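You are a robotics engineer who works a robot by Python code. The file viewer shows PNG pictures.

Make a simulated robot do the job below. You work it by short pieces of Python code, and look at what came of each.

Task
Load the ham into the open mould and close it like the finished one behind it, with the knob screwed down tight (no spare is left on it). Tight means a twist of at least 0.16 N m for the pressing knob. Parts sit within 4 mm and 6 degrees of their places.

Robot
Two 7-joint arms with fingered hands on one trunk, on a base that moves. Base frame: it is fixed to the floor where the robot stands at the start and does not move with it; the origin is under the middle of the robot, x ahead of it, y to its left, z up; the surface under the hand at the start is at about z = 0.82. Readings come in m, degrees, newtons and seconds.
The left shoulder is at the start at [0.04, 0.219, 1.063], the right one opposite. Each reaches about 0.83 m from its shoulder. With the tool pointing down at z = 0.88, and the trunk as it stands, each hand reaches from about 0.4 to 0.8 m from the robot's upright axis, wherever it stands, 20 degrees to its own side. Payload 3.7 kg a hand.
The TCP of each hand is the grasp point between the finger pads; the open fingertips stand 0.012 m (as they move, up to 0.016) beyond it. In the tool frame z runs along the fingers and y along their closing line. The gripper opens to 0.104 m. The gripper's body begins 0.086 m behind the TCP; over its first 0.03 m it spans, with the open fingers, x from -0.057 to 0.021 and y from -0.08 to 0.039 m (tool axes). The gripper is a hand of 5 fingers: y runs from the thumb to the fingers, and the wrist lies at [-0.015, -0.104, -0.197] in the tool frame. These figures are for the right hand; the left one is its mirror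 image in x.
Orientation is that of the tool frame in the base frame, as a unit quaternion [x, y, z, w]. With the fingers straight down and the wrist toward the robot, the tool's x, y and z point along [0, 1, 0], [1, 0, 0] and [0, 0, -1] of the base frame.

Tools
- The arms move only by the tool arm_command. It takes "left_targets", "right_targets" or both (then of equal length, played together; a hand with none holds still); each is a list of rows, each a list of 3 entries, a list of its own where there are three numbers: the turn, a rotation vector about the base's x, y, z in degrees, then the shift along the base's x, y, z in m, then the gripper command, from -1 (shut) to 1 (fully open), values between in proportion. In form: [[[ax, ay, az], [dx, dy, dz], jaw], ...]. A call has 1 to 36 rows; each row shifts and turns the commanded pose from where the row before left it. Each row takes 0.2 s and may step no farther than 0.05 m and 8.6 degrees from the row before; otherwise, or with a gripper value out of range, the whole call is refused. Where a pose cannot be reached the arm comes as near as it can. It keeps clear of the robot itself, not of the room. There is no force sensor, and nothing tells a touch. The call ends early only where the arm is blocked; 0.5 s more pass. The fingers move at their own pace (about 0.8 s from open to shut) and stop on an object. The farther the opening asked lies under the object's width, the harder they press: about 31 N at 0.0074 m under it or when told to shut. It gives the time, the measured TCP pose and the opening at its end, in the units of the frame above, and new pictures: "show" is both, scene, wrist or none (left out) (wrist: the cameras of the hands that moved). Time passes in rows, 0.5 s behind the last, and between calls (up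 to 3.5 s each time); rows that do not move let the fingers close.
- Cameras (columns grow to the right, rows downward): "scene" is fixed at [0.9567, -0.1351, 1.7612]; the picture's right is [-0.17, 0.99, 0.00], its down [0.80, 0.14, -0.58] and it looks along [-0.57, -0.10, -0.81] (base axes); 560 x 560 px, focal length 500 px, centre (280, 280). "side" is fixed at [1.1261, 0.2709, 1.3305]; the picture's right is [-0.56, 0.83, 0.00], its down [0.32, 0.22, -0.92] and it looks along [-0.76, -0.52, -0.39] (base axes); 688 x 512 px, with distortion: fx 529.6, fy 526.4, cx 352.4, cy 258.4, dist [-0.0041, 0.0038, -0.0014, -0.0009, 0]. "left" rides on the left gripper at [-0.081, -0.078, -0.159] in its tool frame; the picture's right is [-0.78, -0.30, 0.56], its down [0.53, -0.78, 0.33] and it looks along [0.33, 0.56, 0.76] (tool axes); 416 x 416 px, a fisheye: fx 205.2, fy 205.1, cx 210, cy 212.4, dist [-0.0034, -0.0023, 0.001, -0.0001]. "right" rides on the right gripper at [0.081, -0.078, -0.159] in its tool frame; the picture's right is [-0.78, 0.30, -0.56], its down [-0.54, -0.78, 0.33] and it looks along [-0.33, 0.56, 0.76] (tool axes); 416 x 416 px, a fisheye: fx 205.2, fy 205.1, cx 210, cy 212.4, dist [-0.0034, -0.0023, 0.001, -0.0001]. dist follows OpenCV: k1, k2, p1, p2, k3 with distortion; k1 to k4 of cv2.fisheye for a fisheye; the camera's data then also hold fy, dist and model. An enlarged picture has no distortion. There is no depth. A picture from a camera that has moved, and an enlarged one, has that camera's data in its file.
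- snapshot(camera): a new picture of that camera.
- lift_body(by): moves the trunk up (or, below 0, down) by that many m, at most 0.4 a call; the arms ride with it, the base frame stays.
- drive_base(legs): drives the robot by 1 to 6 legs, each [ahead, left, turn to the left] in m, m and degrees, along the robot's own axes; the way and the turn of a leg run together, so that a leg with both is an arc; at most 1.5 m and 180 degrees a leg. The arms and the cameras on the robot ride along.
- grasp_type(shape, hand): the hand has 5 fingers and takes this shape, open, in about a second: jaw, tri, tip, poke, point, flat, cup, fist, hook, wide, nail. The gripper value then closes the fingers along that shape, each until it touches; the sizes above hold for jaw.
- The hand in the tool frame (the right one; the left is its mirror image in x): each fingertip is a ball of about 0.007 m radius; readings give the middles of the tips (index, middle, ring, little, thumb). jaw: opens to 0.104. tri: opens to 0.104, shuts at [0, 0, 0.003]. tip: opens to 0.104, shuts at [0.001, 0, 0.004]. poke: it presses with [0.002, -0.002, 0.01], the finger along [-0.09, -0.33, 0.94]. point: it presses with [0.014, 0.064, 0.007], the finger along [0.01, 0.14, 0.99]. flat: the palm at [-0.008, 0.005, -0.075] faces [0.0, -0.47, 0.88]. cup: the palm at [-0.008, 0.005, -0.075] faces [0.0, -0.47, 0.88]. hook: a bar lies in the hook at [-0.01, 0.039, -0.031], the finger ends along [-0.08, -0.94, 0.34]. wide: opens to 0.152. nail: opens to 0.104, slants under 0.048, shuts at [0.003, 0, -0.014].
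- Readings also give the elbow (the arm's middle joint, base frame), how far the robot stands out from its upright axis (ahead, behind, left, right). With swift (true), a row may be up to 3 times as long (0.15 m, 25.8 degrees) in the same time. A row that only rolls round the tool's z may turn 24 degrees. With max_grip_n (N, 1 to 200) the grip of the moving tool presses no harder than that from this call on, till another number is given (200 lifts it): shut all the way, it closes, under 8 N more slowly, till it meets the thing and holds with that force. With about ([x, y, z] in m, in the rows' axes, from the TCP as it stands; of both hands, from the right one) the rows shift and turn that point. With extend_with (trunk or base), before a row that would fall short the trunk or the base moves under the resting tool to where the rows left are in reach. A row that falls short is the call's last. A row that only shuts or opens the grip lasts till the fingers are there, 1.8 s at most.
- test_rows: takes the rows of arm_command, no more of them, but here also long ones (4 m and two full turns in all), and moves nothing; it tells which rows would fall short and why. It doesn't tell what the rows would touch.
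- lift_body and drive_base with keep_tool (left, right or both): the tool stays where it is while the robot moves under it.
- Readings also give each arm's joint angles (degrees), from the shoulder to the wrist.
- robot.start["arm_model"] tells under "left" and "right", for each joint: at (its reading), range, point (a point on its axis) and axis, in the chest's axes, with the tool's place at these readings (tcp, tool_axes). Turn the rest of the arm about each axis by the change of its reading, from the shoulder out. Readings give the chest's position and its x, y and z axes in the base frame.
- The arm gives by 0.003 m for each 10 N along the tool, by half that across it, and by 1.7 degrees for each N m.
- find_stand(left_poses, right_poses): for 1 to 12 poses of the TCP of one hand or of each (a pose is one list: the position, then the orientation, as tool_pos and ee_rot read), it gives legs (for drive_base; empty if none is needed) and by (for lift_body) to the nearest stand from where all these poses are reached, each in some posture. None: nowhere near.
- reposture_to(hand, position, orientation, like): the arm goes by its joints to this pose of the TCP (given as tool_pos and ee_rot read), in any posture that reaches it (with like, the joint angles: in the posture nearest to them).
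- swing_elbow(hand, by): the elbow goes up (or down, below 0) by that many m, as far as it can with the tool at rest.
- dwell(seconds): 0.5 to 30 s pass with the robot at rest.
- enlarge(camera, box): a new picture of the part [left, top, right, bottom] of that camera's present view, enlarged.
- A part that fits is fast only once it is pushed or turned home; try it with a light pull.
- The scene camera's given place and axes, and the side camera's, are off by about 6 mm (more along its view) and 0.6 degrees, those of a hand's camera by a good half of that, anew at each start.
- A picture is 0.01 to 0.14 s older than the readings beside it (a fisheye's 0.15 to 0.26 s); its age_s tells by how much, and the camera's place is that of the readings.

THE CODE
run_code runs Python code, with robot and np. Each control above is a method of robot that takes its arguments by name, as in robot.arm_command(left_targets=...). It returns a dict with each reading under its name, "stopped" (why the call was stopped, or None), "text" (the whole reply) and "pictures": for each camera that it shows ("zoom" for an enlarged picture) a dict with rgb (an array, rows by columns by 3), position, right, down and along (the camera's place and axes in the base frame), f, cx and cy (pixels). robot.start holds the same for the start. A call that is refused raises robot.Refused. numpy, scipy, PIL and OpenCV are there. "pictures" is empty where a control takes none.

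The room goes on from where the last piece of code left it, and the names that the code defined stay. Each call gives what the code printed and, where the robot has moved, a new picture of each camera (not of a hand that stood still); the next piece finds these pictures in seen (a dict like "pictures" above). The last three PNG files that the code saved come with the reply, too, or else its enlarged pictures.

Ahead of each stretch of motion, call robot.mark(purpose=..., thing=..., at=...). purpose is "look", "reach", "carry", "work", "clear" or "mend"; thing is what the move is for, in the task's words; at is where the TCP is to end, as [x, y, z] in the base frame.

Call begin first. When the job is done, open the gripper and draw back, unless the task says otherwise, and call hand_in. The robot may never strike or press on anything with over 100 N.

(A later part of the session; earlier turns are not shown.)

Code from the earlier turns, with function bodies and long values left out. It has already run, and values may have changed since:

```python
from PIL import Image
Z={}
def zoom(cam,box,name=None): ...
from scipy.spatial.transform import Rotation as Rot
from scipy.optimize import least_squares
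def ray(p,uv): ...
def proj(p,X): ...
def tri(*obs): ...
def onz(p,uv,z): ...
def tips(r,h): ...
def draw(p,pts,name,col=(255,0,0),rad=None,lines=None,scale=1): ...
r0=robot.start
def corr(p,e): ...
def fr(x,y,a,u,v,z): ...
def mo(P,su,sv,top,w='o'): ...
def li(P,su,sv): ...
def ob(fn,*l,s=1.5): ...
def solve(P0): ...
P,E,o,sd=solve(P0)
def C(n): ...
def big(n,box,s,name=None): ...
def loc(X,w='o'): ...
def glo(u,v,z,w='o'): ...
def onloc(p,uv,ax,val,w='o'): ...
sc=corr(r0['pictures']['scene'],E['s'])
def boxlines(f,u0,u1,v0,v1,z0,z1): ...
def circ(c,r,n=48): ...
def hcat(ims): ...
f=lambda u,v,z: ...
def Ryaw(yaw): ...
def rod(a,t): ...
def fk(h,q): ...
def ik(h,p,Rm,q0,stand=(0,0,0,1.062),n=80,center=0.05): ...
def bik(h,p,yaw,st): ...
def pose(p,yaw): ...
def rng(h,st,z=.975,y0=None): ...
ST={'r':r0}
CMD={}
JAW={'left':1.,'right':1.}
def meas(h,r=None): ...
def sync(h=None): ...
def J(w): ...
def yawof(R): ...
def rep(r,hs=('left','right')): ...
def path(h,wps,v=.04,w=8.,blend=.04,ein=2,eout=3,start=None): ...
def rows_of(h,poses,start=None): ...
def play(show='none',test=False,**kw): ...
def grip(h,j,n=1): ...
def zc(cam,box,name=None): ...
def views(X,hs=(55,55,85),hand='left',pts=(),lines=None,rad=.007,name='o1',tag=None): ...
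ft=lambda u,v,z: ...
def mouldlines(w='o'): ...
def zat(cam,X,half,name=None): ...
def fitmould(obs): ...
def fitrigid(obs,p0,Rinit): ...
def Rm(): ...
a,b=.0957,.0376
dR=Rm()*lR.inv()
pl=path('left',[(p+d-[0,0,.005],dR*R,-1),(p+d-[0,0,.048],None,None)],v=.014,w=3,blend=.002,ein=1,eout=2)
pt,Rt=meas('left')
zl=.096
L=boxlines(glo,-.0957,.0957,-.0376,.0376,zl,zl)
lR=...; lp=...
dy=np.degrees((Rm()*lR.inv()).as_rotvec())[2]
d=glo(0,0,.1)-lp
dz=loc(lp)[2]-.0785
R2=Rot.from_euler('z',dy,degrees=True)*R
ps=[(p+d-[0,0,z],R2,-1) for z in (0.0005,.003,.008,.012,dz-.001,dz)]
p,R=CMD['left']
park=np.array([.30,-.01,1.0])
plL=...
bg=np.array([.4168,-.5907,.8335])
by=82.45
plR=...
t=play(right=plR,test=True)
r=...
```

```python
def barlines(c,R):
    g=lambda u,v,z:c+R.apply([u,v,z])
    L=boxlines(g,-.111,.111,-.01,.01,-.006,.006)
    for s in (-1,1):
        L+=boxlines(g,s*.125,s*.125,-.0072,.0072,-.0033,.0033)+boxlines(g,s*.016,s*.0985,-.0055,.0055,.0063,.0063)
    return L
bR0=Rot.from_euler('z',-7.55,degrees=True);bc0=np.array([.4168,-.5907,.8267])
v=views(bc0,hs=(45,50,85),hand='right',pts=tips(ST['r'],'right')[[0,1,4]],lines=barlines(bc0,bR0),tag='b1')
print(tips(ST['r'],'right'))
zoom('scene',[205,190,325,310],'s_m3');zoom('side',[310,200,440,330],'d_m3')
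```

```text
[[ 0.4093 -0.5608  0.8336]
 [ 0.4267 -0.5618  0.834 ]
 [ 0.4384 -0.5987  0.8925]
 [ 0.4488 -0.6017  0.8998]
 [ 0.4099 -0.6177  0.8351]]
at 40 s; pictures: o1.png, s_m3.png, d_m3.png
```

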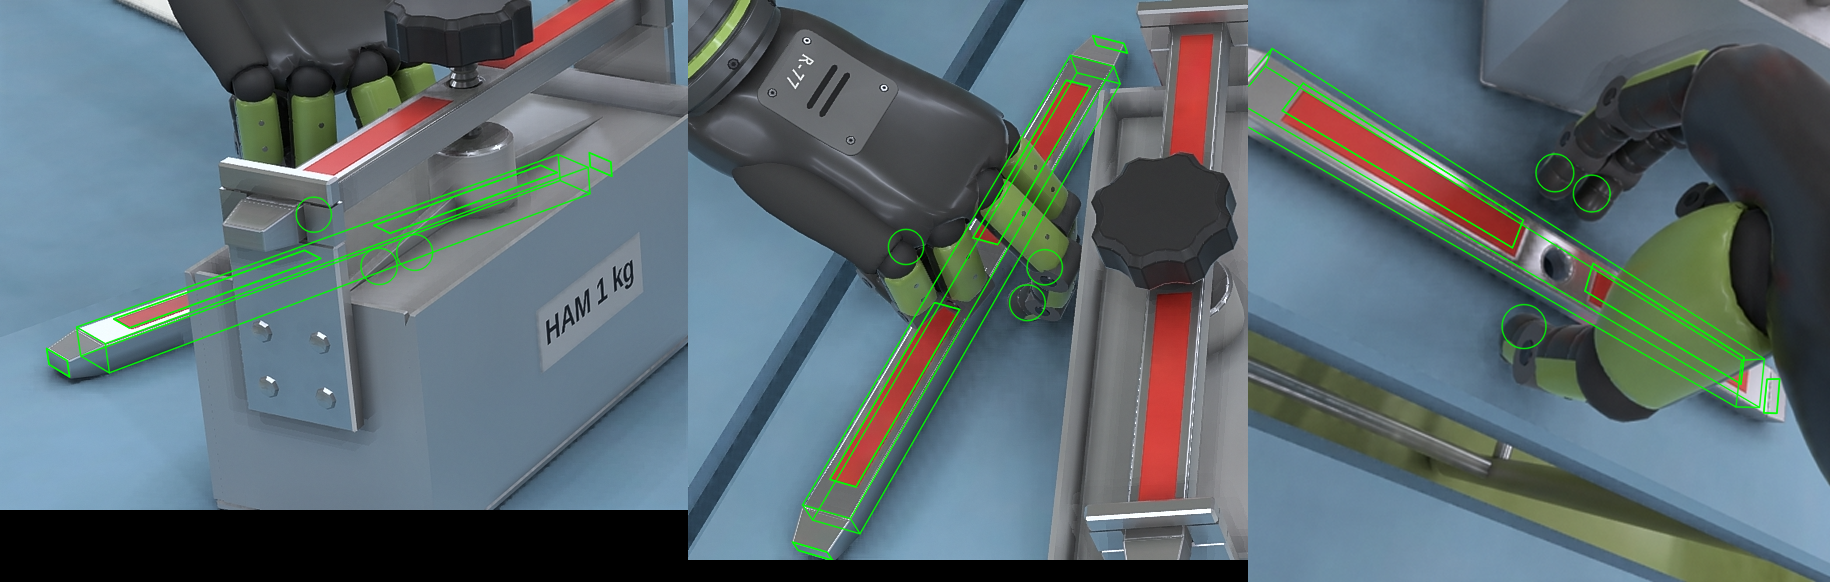

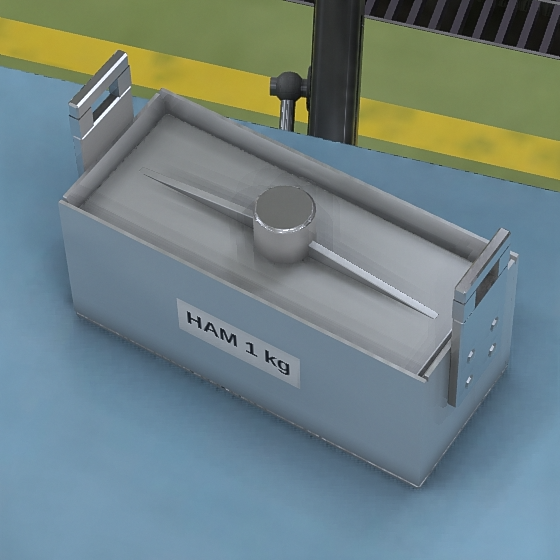

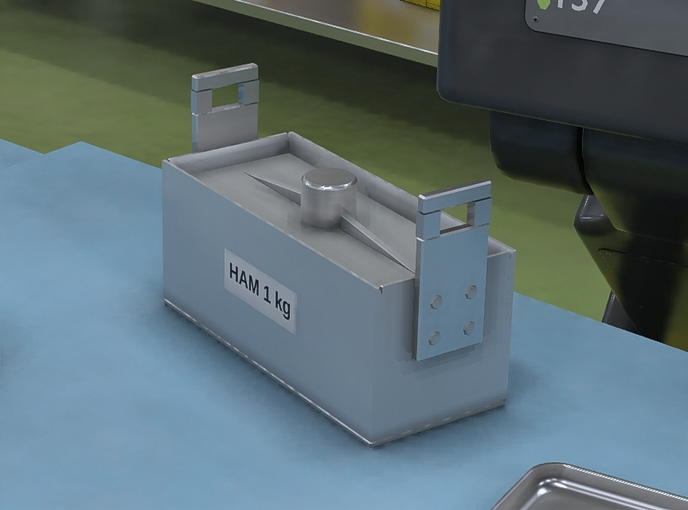

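```python
print('boss',loc(tri((C('s_m3'),(285,207)),(C('d_m3'),(329,178)))[0])*1000)
p,R=CMD['right'];p2=p+[.0022,-.0016,-.0046]
robot.mark(purpose='reach',thing='bar',at=list(p2))
r=play(right=[(p+[.0018,-.0013,-.003],R,J(.038)),(p2,R,J(.032)),(p2,R,-1)],max_grip_n=30)
v=views(bc0,hs=(45,50,60),hand='right',pts=tips(ST['r'],'right')[[0,1,4]],lines=barlines(bc0,bR0),tag='b2')
print(tips(ST['r'],'right'))
```

```text
boss [ -1.3424   0.2417 102.0273]
t 41.8 stopped None base [-0.0405, -0.1893, 4.8] chest z 1.0644
right [ 0.4174 -0.59    0.8326] yaw 82.43 z [-0.0001 -0.002  -1.    ] open 0.0191 q [-48.5, 109.1, 26.7, 79.4, 147.2, -67.8, -94.0] 
   err mm [-1.6  2.3  1.7] deg [-0.1143  0.0075 -0.0172] 
   tips [[0.008, 0.0162, 0.0036], [-0.0068, 0.0156, 0.0037], [-0.0252, -0.0075, -0.0629], [-0.0358, -0.0075, -0.0677], [0.0011, -0.012, 0.0006]]
[[ 0.4116 -0.5729  0.829 ]
 [ 0.4262 -0.5754  0.8289]
 [ 0.4414 -0.6006  0.8955]
 [ 0.4519 -0.602   0.9003]
 [ 0.4147 -0.6018  0.832 ]]
at 42 s; pictures: scene, right, side, o1.png
```

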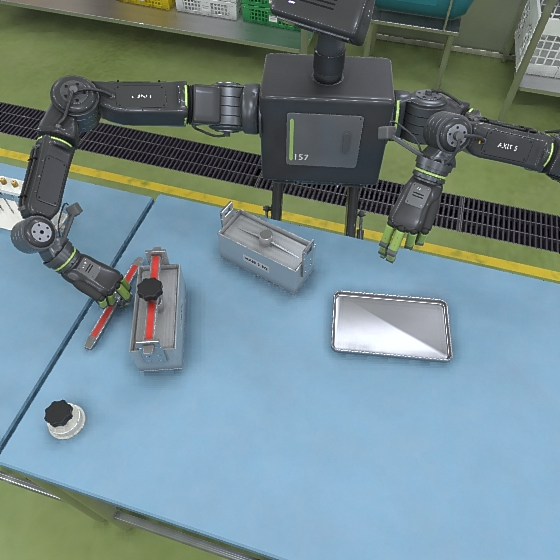

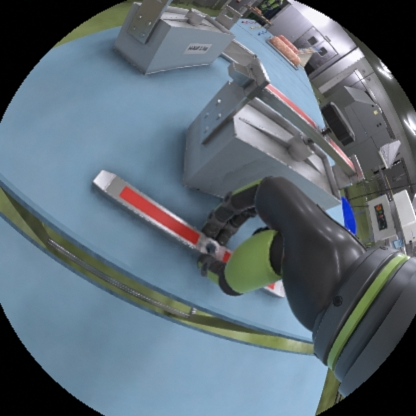

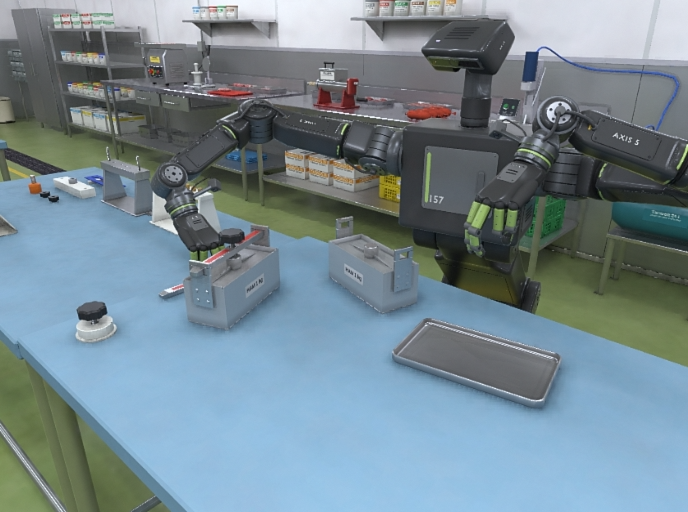

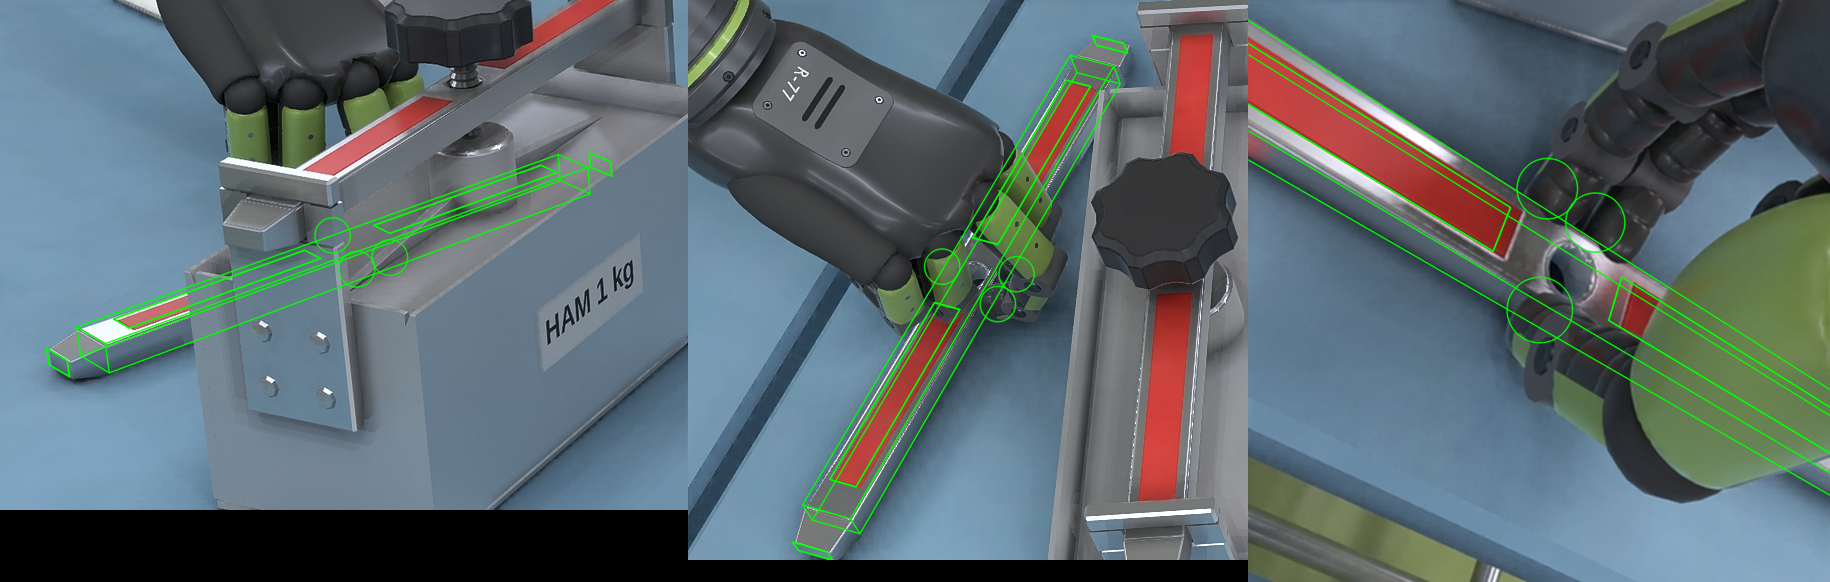

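```python
p,R=CMD['right'];p2=p+[0,0,.03]
robot.mark(purpose='carry',thing='bar',at=list(p2))
r=play(right=path('right',[(p2,None,-1)],v=.012,ein=2,eout=1))
bc=bc0+[0,0.001,.03]
v=views(bc,hs=(45,50,85),hand='right',pts=tips(ST['r'],'right')[[0,1,4]],lines=barlines(bc,bR0),tag='b3')
```

```text
t 43.2 stopped None base [-0.0405, -0.1892, 4.8] chest z 1.0643
right [ 0.4187 -0.5919  0.8627] yaw 82.43 z [-0.0023 -0.0039 -1.    ] open 0.019 q [-43.7, 108.9, 26.7, 79.5, 145.6, -71.4, -90.7] 
   err mm [-0.3  0.4  1.8] deg [-0.2211  0.1294 -0.0172] 
   tips [[0.0081, 0.0168, 0.0034], [-0.009, 0.0164, 0.0026], [-0.0254, -0.0052, -0.0652], [-0.0369, -0.0051, -0.0713], [0.0011, -0.012, 0.0006]]
at 43 s; pictures: scene, right, side, o1.png
```

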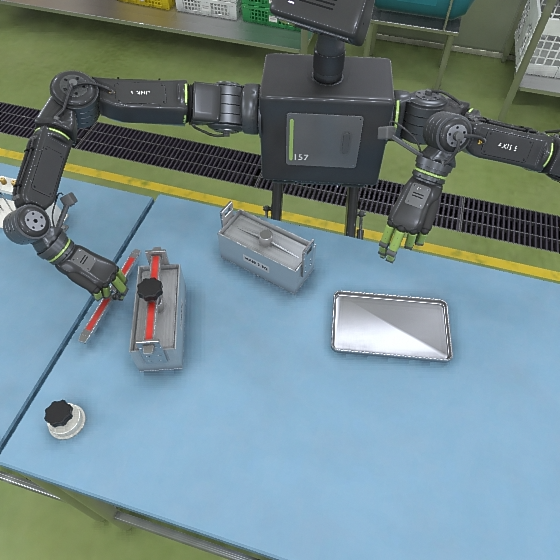

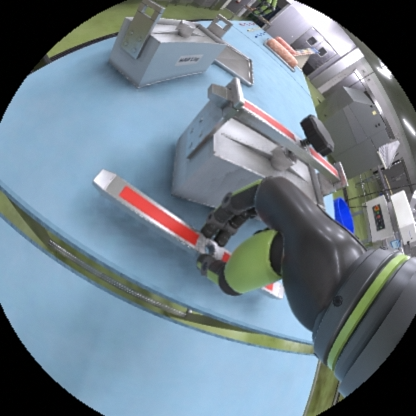

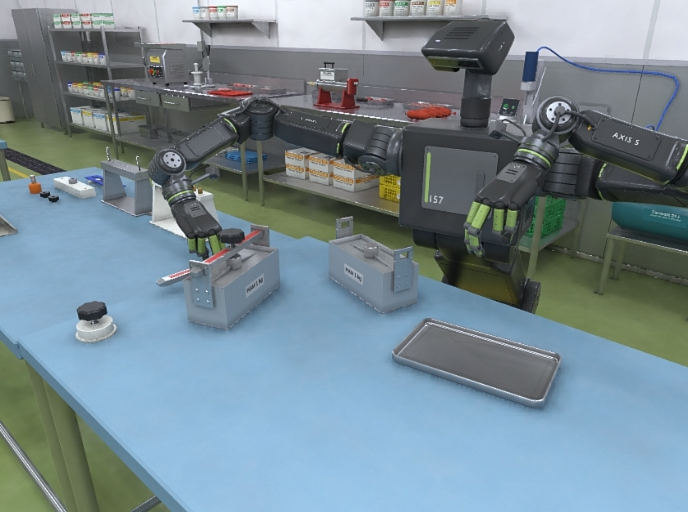

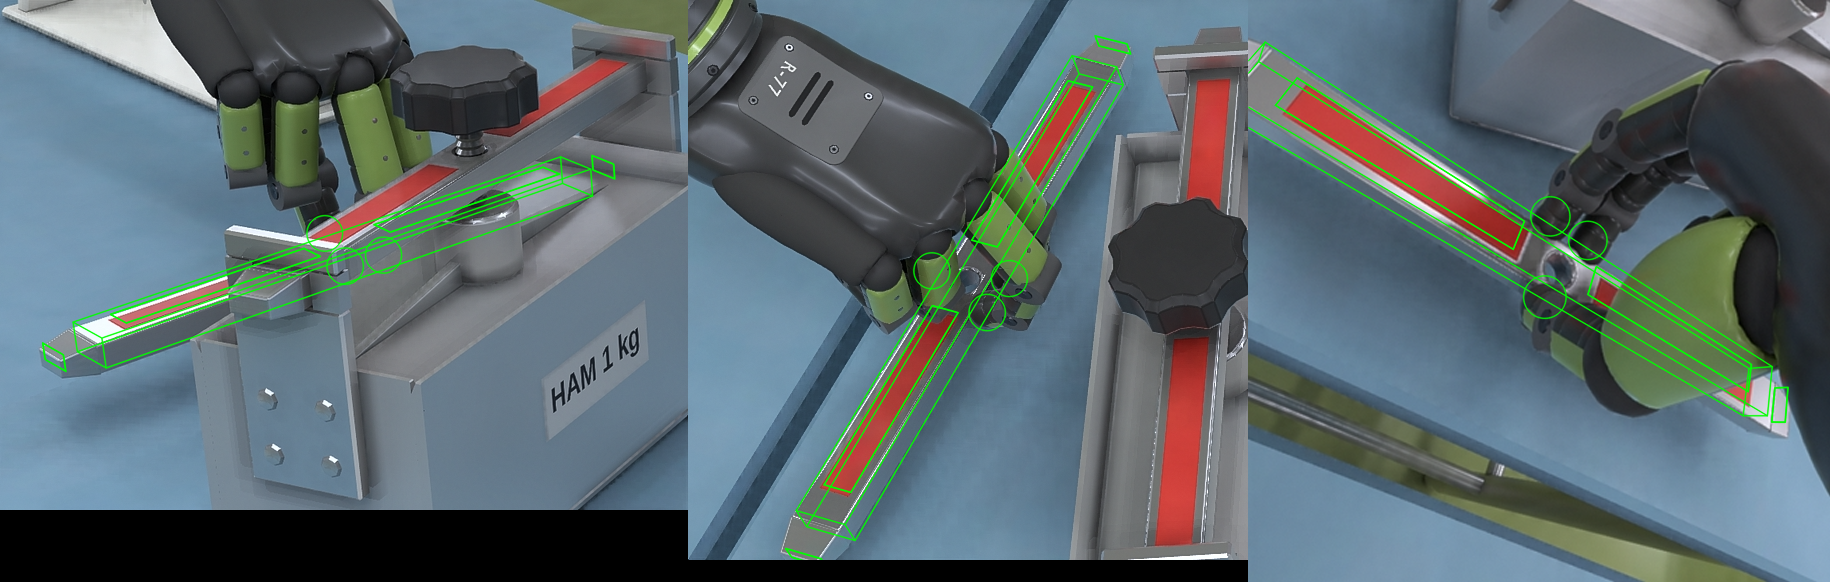

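```python
ZS=.1174;US=.1043
def barpose(uc,tilt,dz=0,dv=0):
    # bar axis passes through the left slot's centre; uc = place of the bar's middle along the mould
    R=Rm()*Rot.from_euler('y',tilt,degrees=True)
    return glo(uc,dv,ZS+(US-uc)*np.tan(np.radians(tilt))+dz),R
# bar in the frame of the commanded tool pose
pc,Rc=CMD['right']
REL=(Rc.inv().apply(bc-pc),Rc.inv()*bR0)
def tool_for(c,R):
    Rt=R*REL[1].inv();return c-Rt.apply(REL[0]),Rt
tp,tR=tool_for(*barpose(-.032,6.6,dz=.002))
print(tp,yawof(tR),REL[0])
pl=path('right',[([.405,-.585,1.005],Ryaw(90),-1),([.32,-.44,1.02],Ryaw(128),None),(tp+[0,0,.045],tR,None),(tp,None,None)],v=.034,w=7,blend=.035,ein=2,eout=4)
t=play(right=pl,test=True)
full=path('right',[(*tool_for(*barpose(.028,6.6)),-1),(*tool_for(*barpose(.028,0)),-1),(*tool_for(*barpose(0,0)),-1)],start=(tp,tR))
t2=play(right=pl+full,test=True)
for q,S,j in pl: 
    c=q+S.apply(REL[0]);u=(S*REL[1]).apply([.125,0,0]);print((c+u).round(3),(c-u).round(3))
```

```text
[ 0.2455 -0.3044  0.9597] 157.89549872300256 [0.0025 0.0023 0.0042]
19 every row is in reach
right fingertips at the last pose, as now bent (base frame): [[0.226, -0.304, 0.96], [0.233, -0.289, 0.958], [0.261, -0.275, 1.024], [0.266, -0.263, 1.028], [0.255, -0.308, 0.961]]
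25 every row is in reach
right fingertips at the last pose, as now bent (base frame): [[0.238, -0.274, 0.941], [0.245, -0.259, 0.941], [0.27, -0.252, 1.009], [0.275, -0.241, 1.015], [0.267, -0.279, 0.943]]
[ 0.54  -0.604  0.867] [ 0.292 -0.574  0.867]
[ 0.538 -0.601  0.889] [ 0.289 -0.575  0.889]
[ 0.535 -0.596  0.921] [ 0.286 -0.577  0.921]
[ 0.532 -0.59   0.954] [ 0.282 -0.58   0.954]
[ 0.527 -0.582  0.985] [ 0.277 -0.579  0.985]
[ 0.516 -0.553  1.001] [ 0.267 -0.574  1.001]
[ 0.499 -0.515  1.005] [ 0.254 -0.564  1.005]
[ 0.48  -0.475  1.008] [ 0.242 -0.553  1.008]
[ 0.459 -0.436  1.011] [ 0.233 -0.542  1.011]
[ 0.437 -0.398  1.013] [ 0.225 -0.529  1.013]
[ 0.414 -0.361  1.014] [ 0.218 -0.516  1.014]
[ 0.389 -0.323  1.009] [ 0.211 -0.498  1.016]
[ 0.363 -0.286  1.003] [ 0.206 -0.479  1.016]
[ 0.337 -0.25   0.997] [ 0.201 -0.459  1.015]
[ 0.309 -0.216  0.99 ] [ 0.198 -0.438  1.015]
[ 0.292 -0.196  0.979] [ 0.198 -0.426  1.008]
[ 0.289 -0.191  0.961] [ 0.196 -0.421  0.99 ]
[ 0.289 -0.191  0.948] [ 0.196 -0.421  0.977]
[ 0.289 -0.191  0.941] [ 0.196 -0.421  0.97 ]
at 43 s; pictures: scene, side
```

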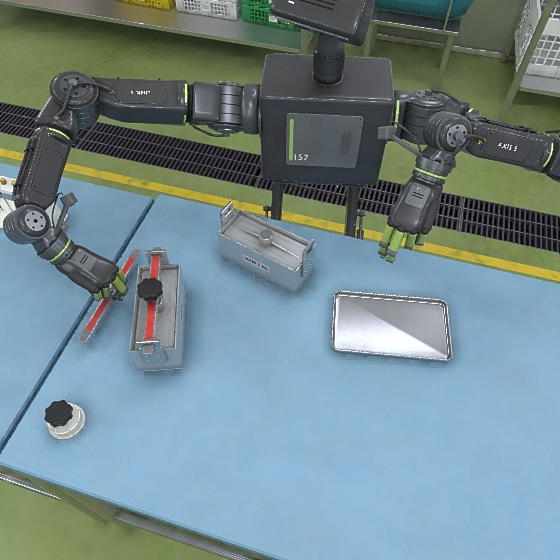

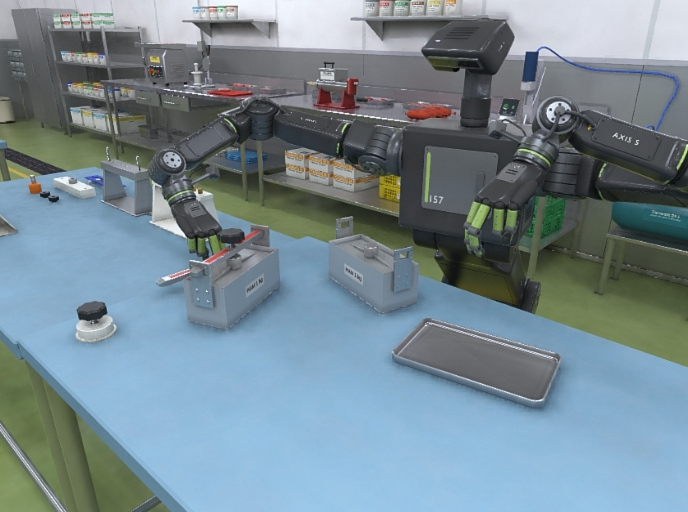

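```python
robot.mark(purpose='carry',thing='bar',at=list(tp))
r=play(right=pl)
def barnow():
    pc,Rc=CMD['right'];return pc+Rc.apply(REL[0]),Rc*REL[1]
c,R=barnow()
v=views(glo(0,0,.12),hs=(45,58,130),hand='right',lines=barlines(c,R),tag='b4')
Image.fromarray(hcat([Z['d_b4']['rgb'],Z['s_b4']['rgb']])).save('o2.png')
v=views(glo(.09,0,.118),hs=(20,25,30),hand='left',tag='b5',name='o3')
```

```text
t 48.0 stopped None base [-0.0405, -0.1892, 4.8] chest z 1.064
right [ 0.2441 -0.3021  0.9604] yaw 157.87 z [-0.0416 -0.1099 -0.9931] open 0.0 q [-52.2, 140.6, 62.2, 115.2, 152.8, -83.3, -91.5] 
   err mm [-1.4033  2.3402  0.6796] deg [-0.1953 -0.0959 -0.0283] 
   tips [[0.0081, 0.0006, 0.0009], [-0.0105, -0.0067, -0.0022], [-0.0256, -0.0041, -0.0658], [-0.0369, -0.0051, -0.0713], [0.0009, 0.012, -0.0029]]
at 48 s; pictures: scene, right, side, o1.png, o2.png, o3.png
```

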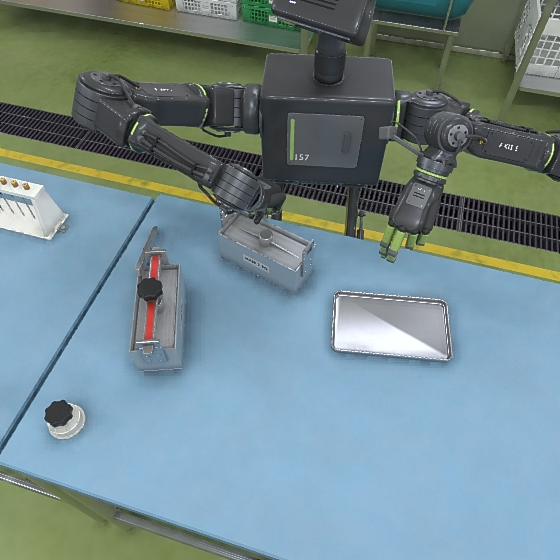

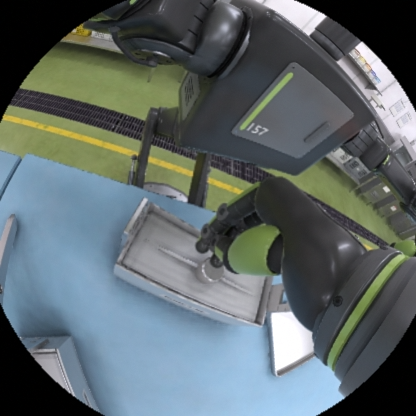

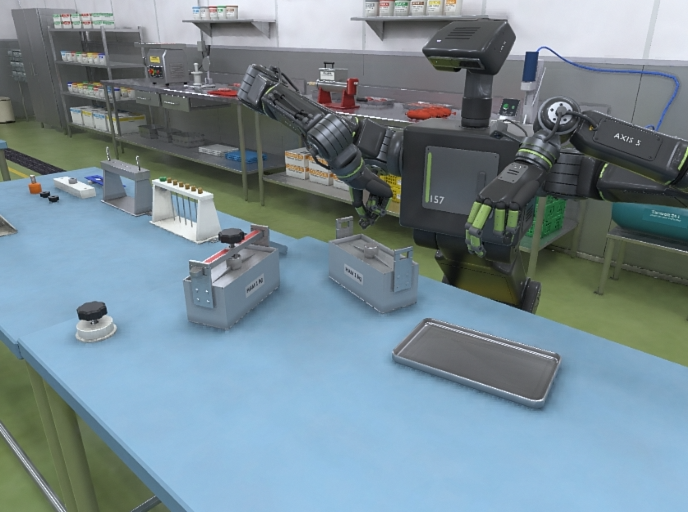

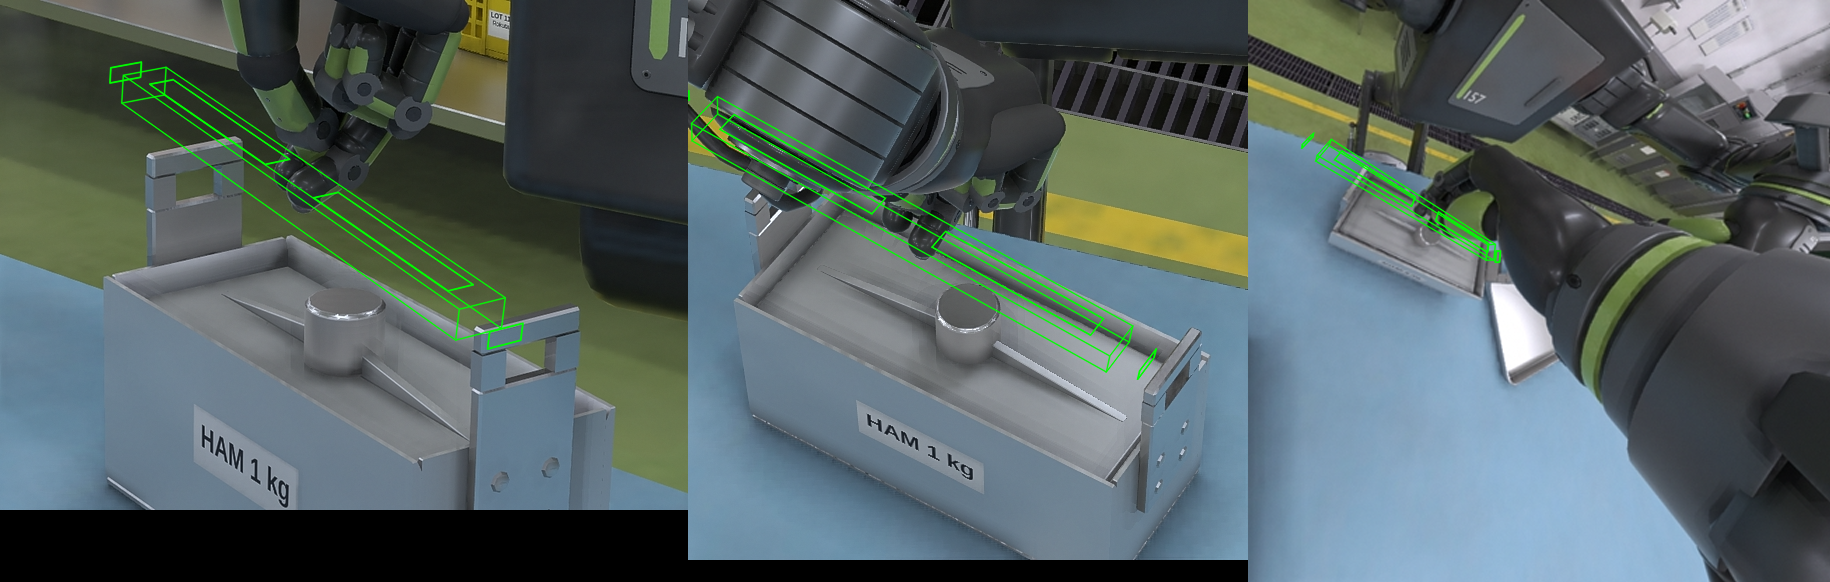

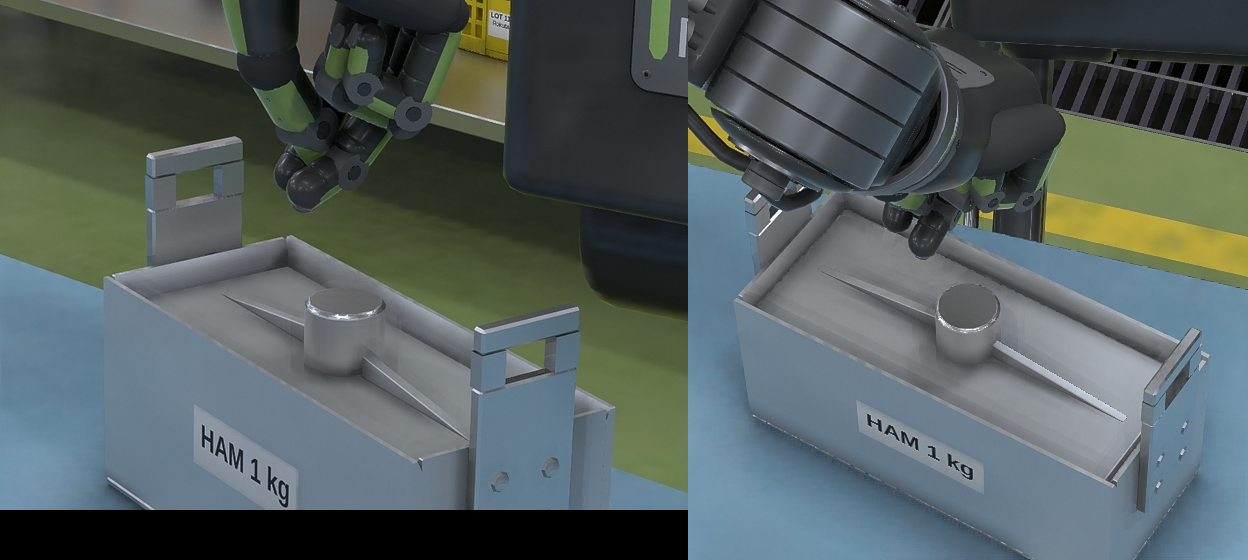

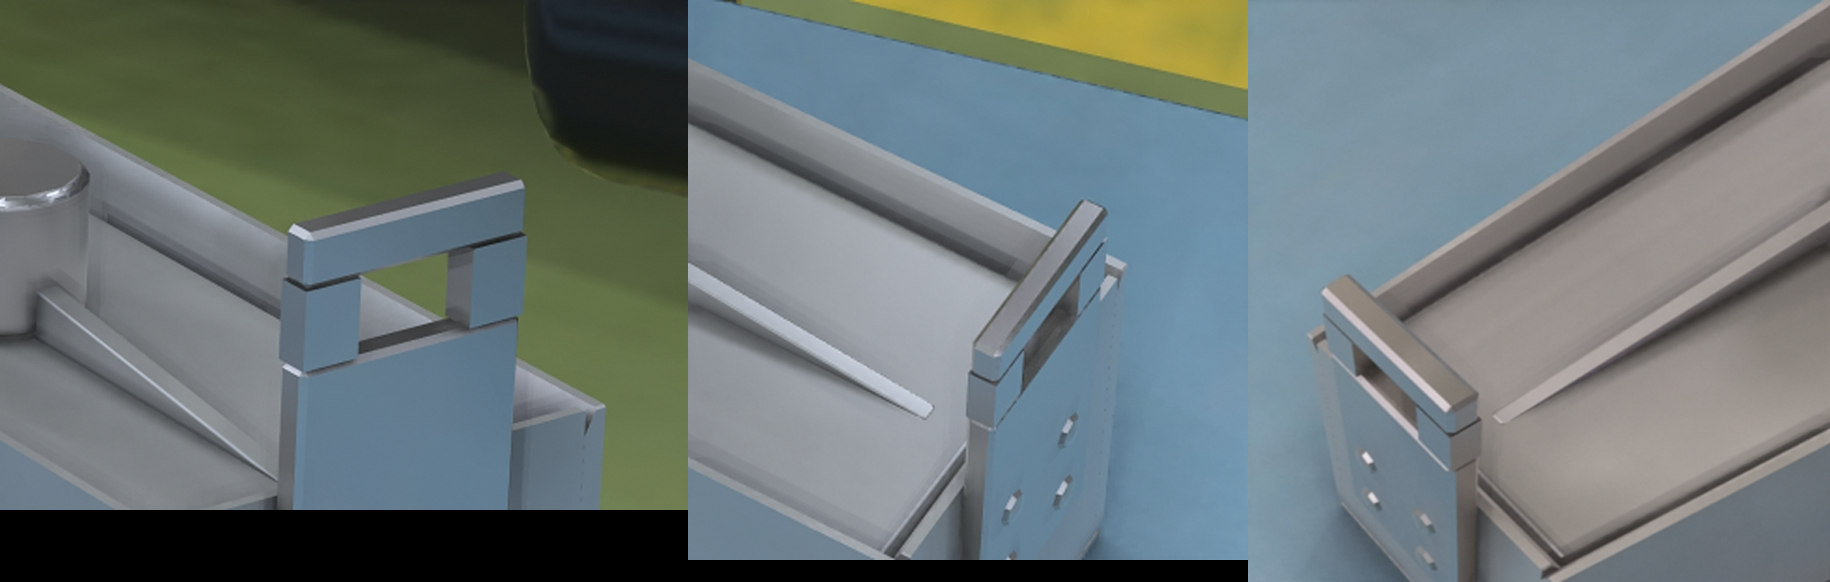

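```python
a=zoom('scene',[100,210,220,380],'s_drop')
b=zoom('side',[170,205,310,340],'d_drop')
c=zoom('right',[0,200,110,416],'r_drop')
Image.fromarray(hcat([draw(C('s_drop'),[],None,(0,255,0),lines=mouldlines('f')),draw(C('d_drop'),[],None,(0,255,0),lines=mouldlines('f'))])).save('o1.png')
Image.fromarray(Z['r_drop']['rgb']).resize((832,832),Image.BICUBIC).save('o2.png')
zoom('scene',[115,215,185,325],'s_drop2')
```

```text
at 48 s; pictures: o1.png, o2.png, s_drop2.png
```

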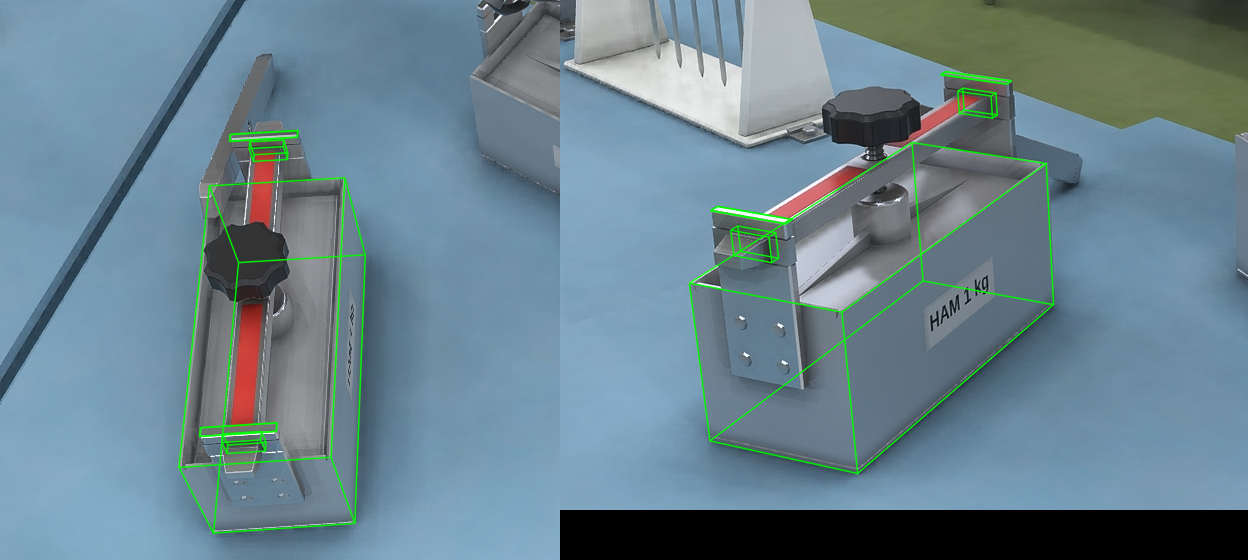

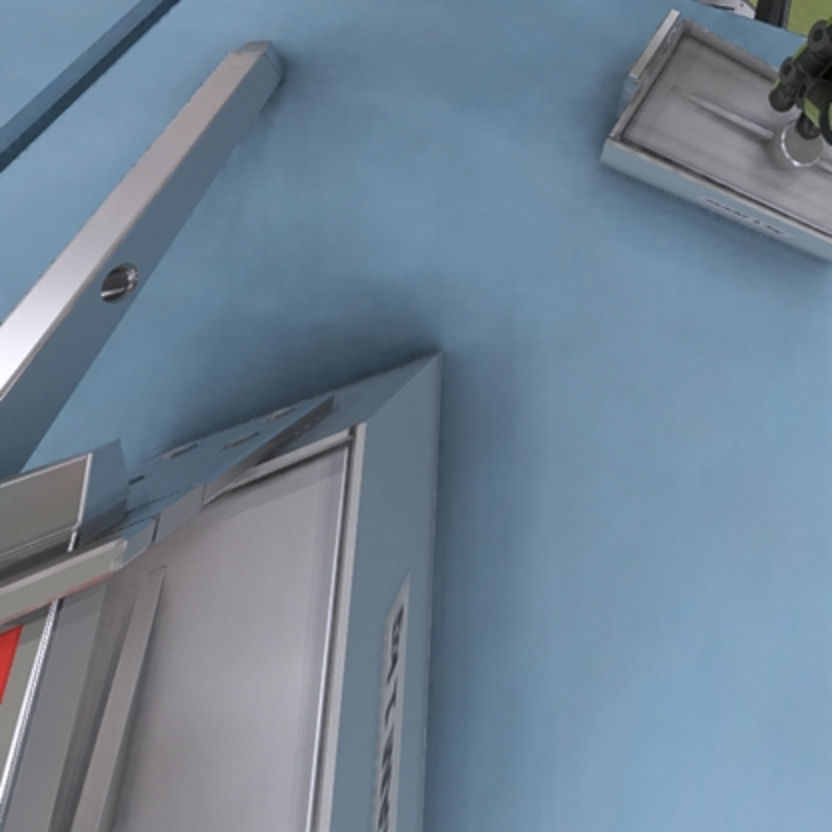

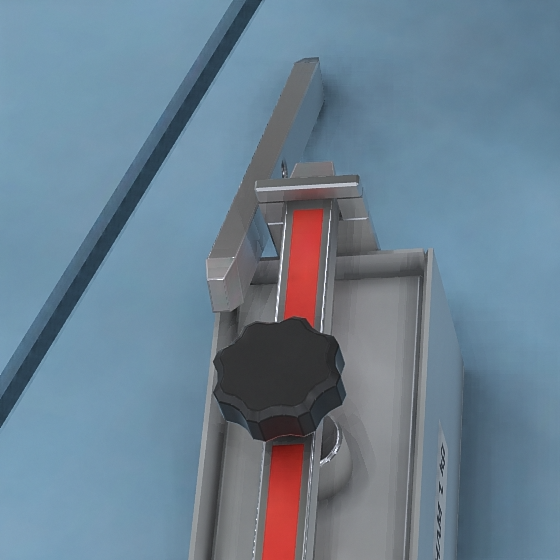

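```python
zoom('scene',[125,220,181,290],'s_d3')
zoom('side',[228,218,296,268],'d_d3')
p=zoom('left',[255,20,400,110],'l_d3');print(p['f'])
Image.fromarray(hcat([Z['s_d3']['rgb'],Z['d_d3']['rgb']])).save('o1.png')
Image.fromarray(Z['l_d3']['rgb']).resize((832,832),Image.BICUBIC).save('o2.png')
p=zoom('right',[0,205,45,340],'r_d3');print(p['f'])
Image.fromarray(Z['r_d3']['rgb']).resize((832,832),Image.BICUBIC).save('o3.png')
```

```text
219.0
188.8
at 48 s; pictures: o2.png, r_d3.png, o3.png
```

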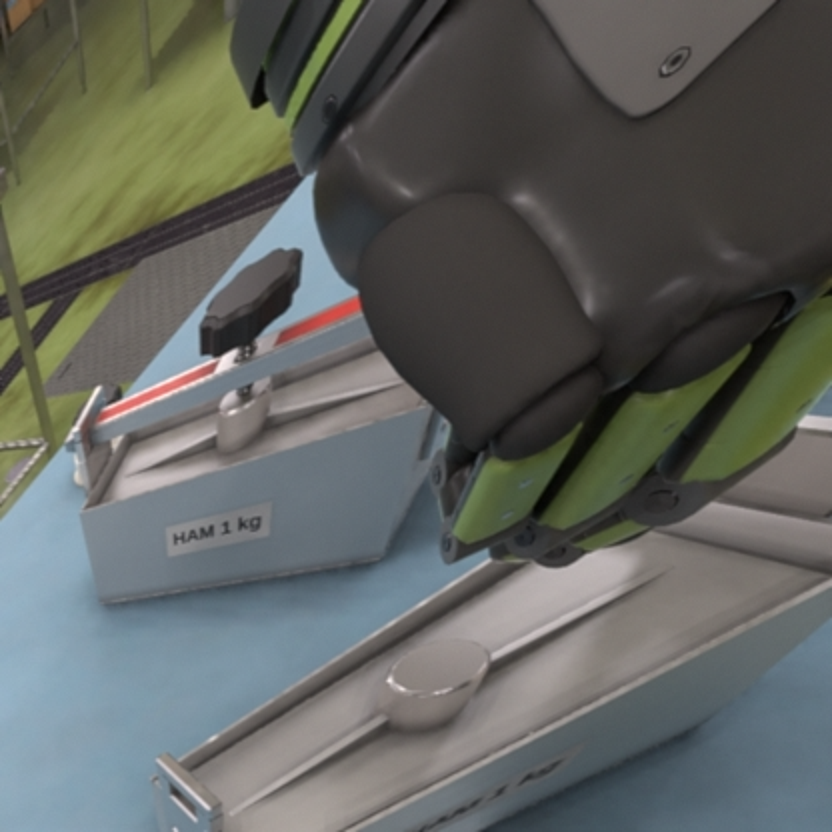

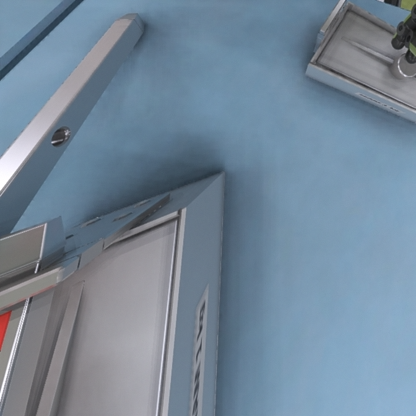

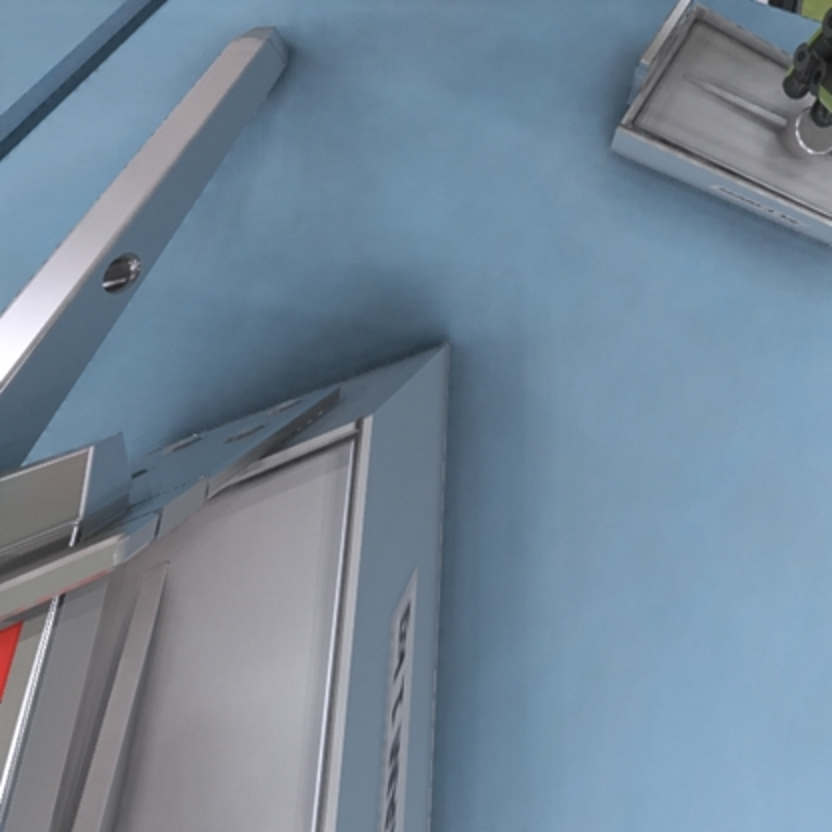

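View /workdir/runs/start0/o1.png

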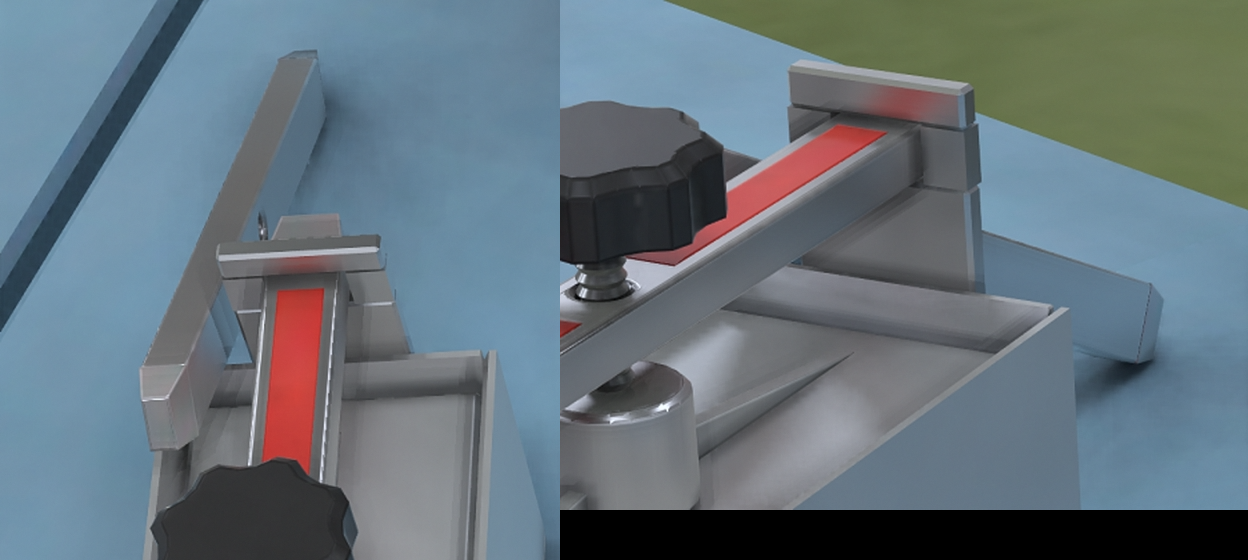

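```python
Ri=Rot.from_euler('y',-22,degrees=True)*Rot.from_euler('x',90,degrees=True)
dc,dRr=fitrigid([('s_d3',(.111,.01,.006),(140,366)),('s_d3',(.111,.01,-.006),(183,364)),('s_d3',(-.111,.01,.006),(278,59)),('s_d3',(-.111,.01,-.006),(317,58)),('s_d3',(-.111,-.01,-.006),(326,108)),
 ('s_d3',(.125,.0072,.0033),(143,402)),('s_d3',(.125,.0072,-.0033),(168,401)),('s_d3',(.125,-.0072,.0033),(150,450)),('s_d3',(.125,-.0072,-.0033),(177,449)),('s_d3',(0,0,-.006),(262,229)),
 ('d_d3',(-.111,.01,-.006),(590,285)),('d_d3',(-.111,-.01,-.006),(580,361)),('r_d3',(0,0,-.006),(61,136.5)),('r_d3',(-.111,.01,.006),(115,20.5)),('r_d3',(-.111,.01,-.006),(135,19)),('r_d3',(-.111,-.01,-.006),(142.5,33.5))],np.array([.29,-.53,.87]),Ri)
print(dc,dRr.as_matrix().T)
print('ends',dc+dRr.apply([.125,0,0]),dc+dRr.apply([-.125,0,0]),dc+dRr.apply([-.111,-.01,0]))
print('fin corner',mo(P,-1,-1,1,'f'),'ear',glo(-.104,-.021,.1325,'f'))
L=barlines(dc,dRr)
Image.fromarray(hcat([draw(C(n),[],None,(0,255,0),lines=L,scale=s) for n,s in (('s_d3',1),('d_d3',1),('r_d3',1.4))])).save('o1.png')
# white rack
for uv in ((0,225),(50,240),(70,215),(45,187)): print(onz(sc,uv,.8207),onz(sc,uv,.94))
sd_=corr(r0['pictures']['side'],E['d'])
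print(tri((sc,(43,185)),(sd_,(213,193))),tri((sc,(27,203)),(sd_,(200,200))),tri((sc,(50,240)),(sd_,(197,244))))
```

```text
res [-2.1  1.6  2.5  0.2 -1.6  0.7 -0.9 -1.   0.4 10.4 -2.8 -1.7 -1.4 -2.6  0.3  1.6 -0.5  0.7  0.5  0.9 -2.4 -7.7 -6.2 -3.  11.5 -7.6  6.3 -3.8  4.9 -3.2  6.7
 -4. ]
[ 0.3089 -0.5367  0.8877] [[ 0.8578  0.2079  0.47  ]
 [-0.4534 -0.1245  0.8826]
 [ 0.2421 -0.9702 -0.0125]]
ends [ 0.4161 -0.5107  0.9464] [ 0.2017 -0.5627  0.8289] [ 0.2182 -0.5585  0.8267]
fin corner [ 0.3738 -0.5321  0.9088] ear [ 0.3662 -0.5108  0.9532]
[ 0.2457 -0.956   0.8207] [ 0.3359 -0.8519  0.94  ]
[ 0.2713 -0.8124  0.8207] [ 0.3583 -0.7265  0.94  ]
[ 0.1852 -0.7972  0.8207] [ 0.2831 -0.7133  0.94  ]
[ 0.101  -0.9027  0.8207] [ 0.2095 -0.8054  0.94  ]
(array([ 0.1949, -0.8202,  0.9306]), [0.6, 0.6]) (array([ 0.2342, -0.8411,  0.9146]), [9.0, 9.0]) (array([ 0.2597, -0.8257,  0.803 ]), [1.4, 1.4])
at 48 s; pictures: o1.png
```

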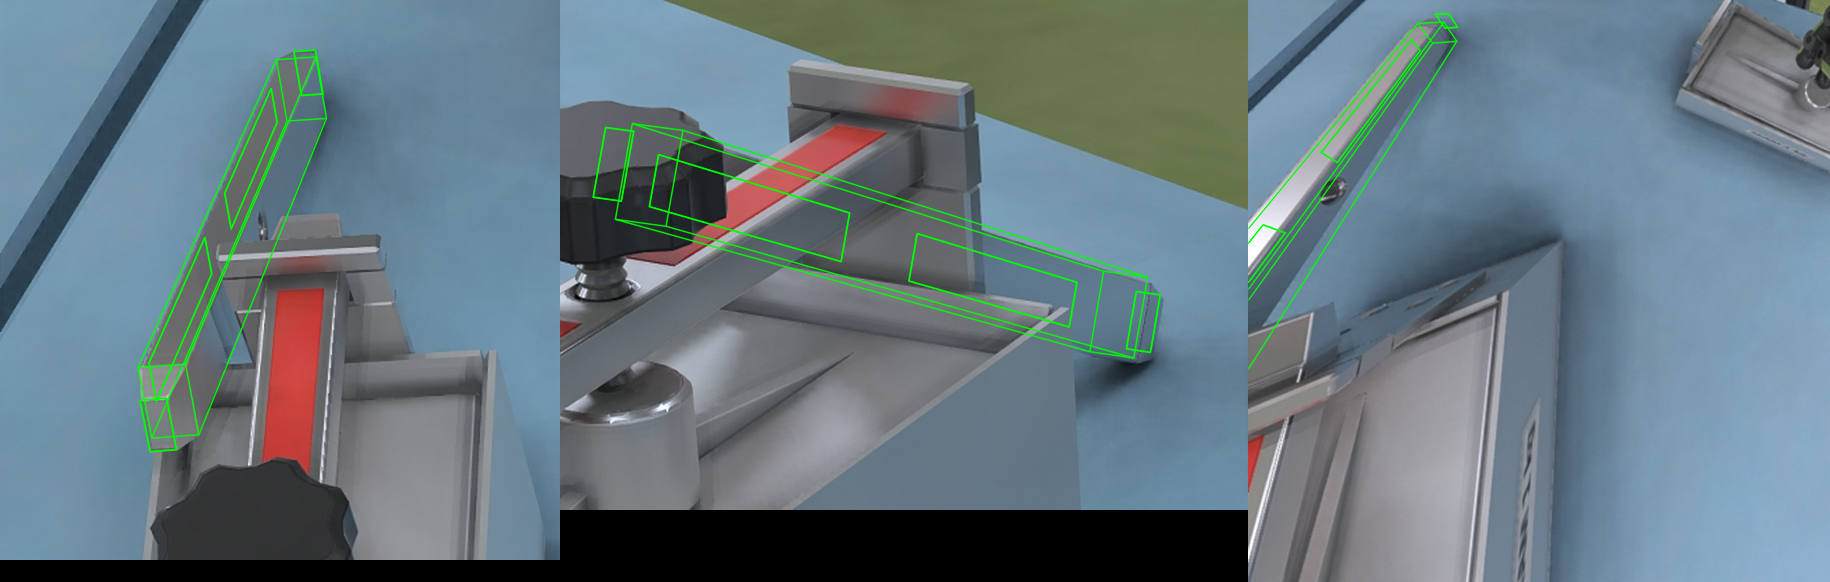

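```python
obs=[('s_d3',(.111,.01,.006),(140,366)),('s_d3',(.111,.01,-.006),(183,364)),('s_d3',(-.111,.01,.006),(278,59)),('s_d3',(-.111,.01,-.006),(317,58)),
 ('s_d3',(.125,.0072,.0033),(143,402)),('s_d3',(.125,.0072,-.0033),(168,401)),('s_d3',(.125,-.0072,.0033),(150,450)),('s_d3',(.125,-.0072,-.0033),(177,449)),('s_d3',(0,0,-.006),(262,229)),
 ('d_d3',(-.111,.01,-.006),(590,285)),('d_d3',(-.111,-.01,-.006),(580,361)),('r_d3',(0,0,-.006),(61,136.5)),('r_d3',(-.111,.01,.006),(115,20.5)),('r_d3',(-.111,.01,-.006),(135,19)),('r_d3',(-.111,-.01,-.006),(142.5,33.5))]
kn=[(mo(P,-1,1,0,'f'),(224,171.5)),(mo(P,-1,1,1,'f'),(186,208)),(mo(P,-1,-1,1),(309.5,63)),(mo(P,-1,-1,0),(306,74)),(glo(-.1016,.021,.1325,'f'),(59,270))]
def res(x):
    R=Rot.from_rotvec(x[3:6])*dRr;c=dc+x[:3];cams={n:C(n) for n in ('s_d3','d_d3')};cams['r_d3']=corr(Z['r_d3'],E['r']+x[6:12])
    r=[(proj(cams[n],c+R.apply(q))-uv)/(1 if n[0]=='r' else 2.5) for n,q,uv in obs]
    r+=[proj(cams['r_d3'],X)-uv for X,uv in kn[:4]]
    low=min((c+R.apply(q))[2] for q in ((-.111,-.01,.005),(-.111,-.01,-.005),(-.125,-.0072,.003),(-.125,-.0072,-.003)))
    return np.r_[np.concatenate(r),(low-.8207)/.0005,x[6:9]/.003,x[9:12]/.006]
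o=least_squares(res,np.zeros(12),x_scale=.01);print(o.fun.round(1));print(o.x[6:9]*1000,np.degrees(o.x[9:]))
dc2,dR2=dc+o.x[:3],Rot.from_rotvec(o.x[3:6])*dRr
print(dc2,dR2.as_matrix().T)
print('ends',dc2+dR2.apply([.125,0,0]),dc2+dR2.apply([-.125,0,0]))
for u in (.07,.075,.08): print(loc(dc2+dR2.apply([u,-.01,0]),'f'))
L=barlines(dc2,dR2)
Image.fromarray(hcat([draw(c_,[],None,(0,255,0),lines=L,scale=s) for c_,s in ((C('s_d3'),1),(C('d_d3'),1),(corr(Z['r_d3'],E['r']+o.x[6:12]),1.4))])).save('o1.png')
```

```text
[-0.5  0.5  1.3  0.2  0.2  0.4  0.5 -0.1 -0.9 -0.7 -0.3 -1.   0.1  0.5 -0.2  0.3  0.6  0.6  0.4 -1.  -1.4  0.8  0.4 -0.2 -0.2 -0.4 -1.1  0.1  0.9 -0.6  0.3
  0.  -0.1 -0.1 -0.   0.8 -0.4  0.6  0.2 -0.  -0.5  1.4  0.6  0.6  0.9]
[-0.015  -1.4379  4.2185] [0.2215 0.1922 0.3216]
[ 0.3077 -0.5371  0.8859] [[ 0.8582  0.2056  0.4702]
 [-0.4559 -0.1154  0.8825]
 [ 0.2358 -0.9718 -0.0053]]
ends [ 0.4149 -0.5114  0.9447] [ 0.2004 -0.5628  0.8272]
[-0.1007 -0.0329  0.0894]
[-0.0962 -0.0329  0.0917]
[-0.0918 -0.0329  0.0941]
at 48 s; pictures: o1.png
```

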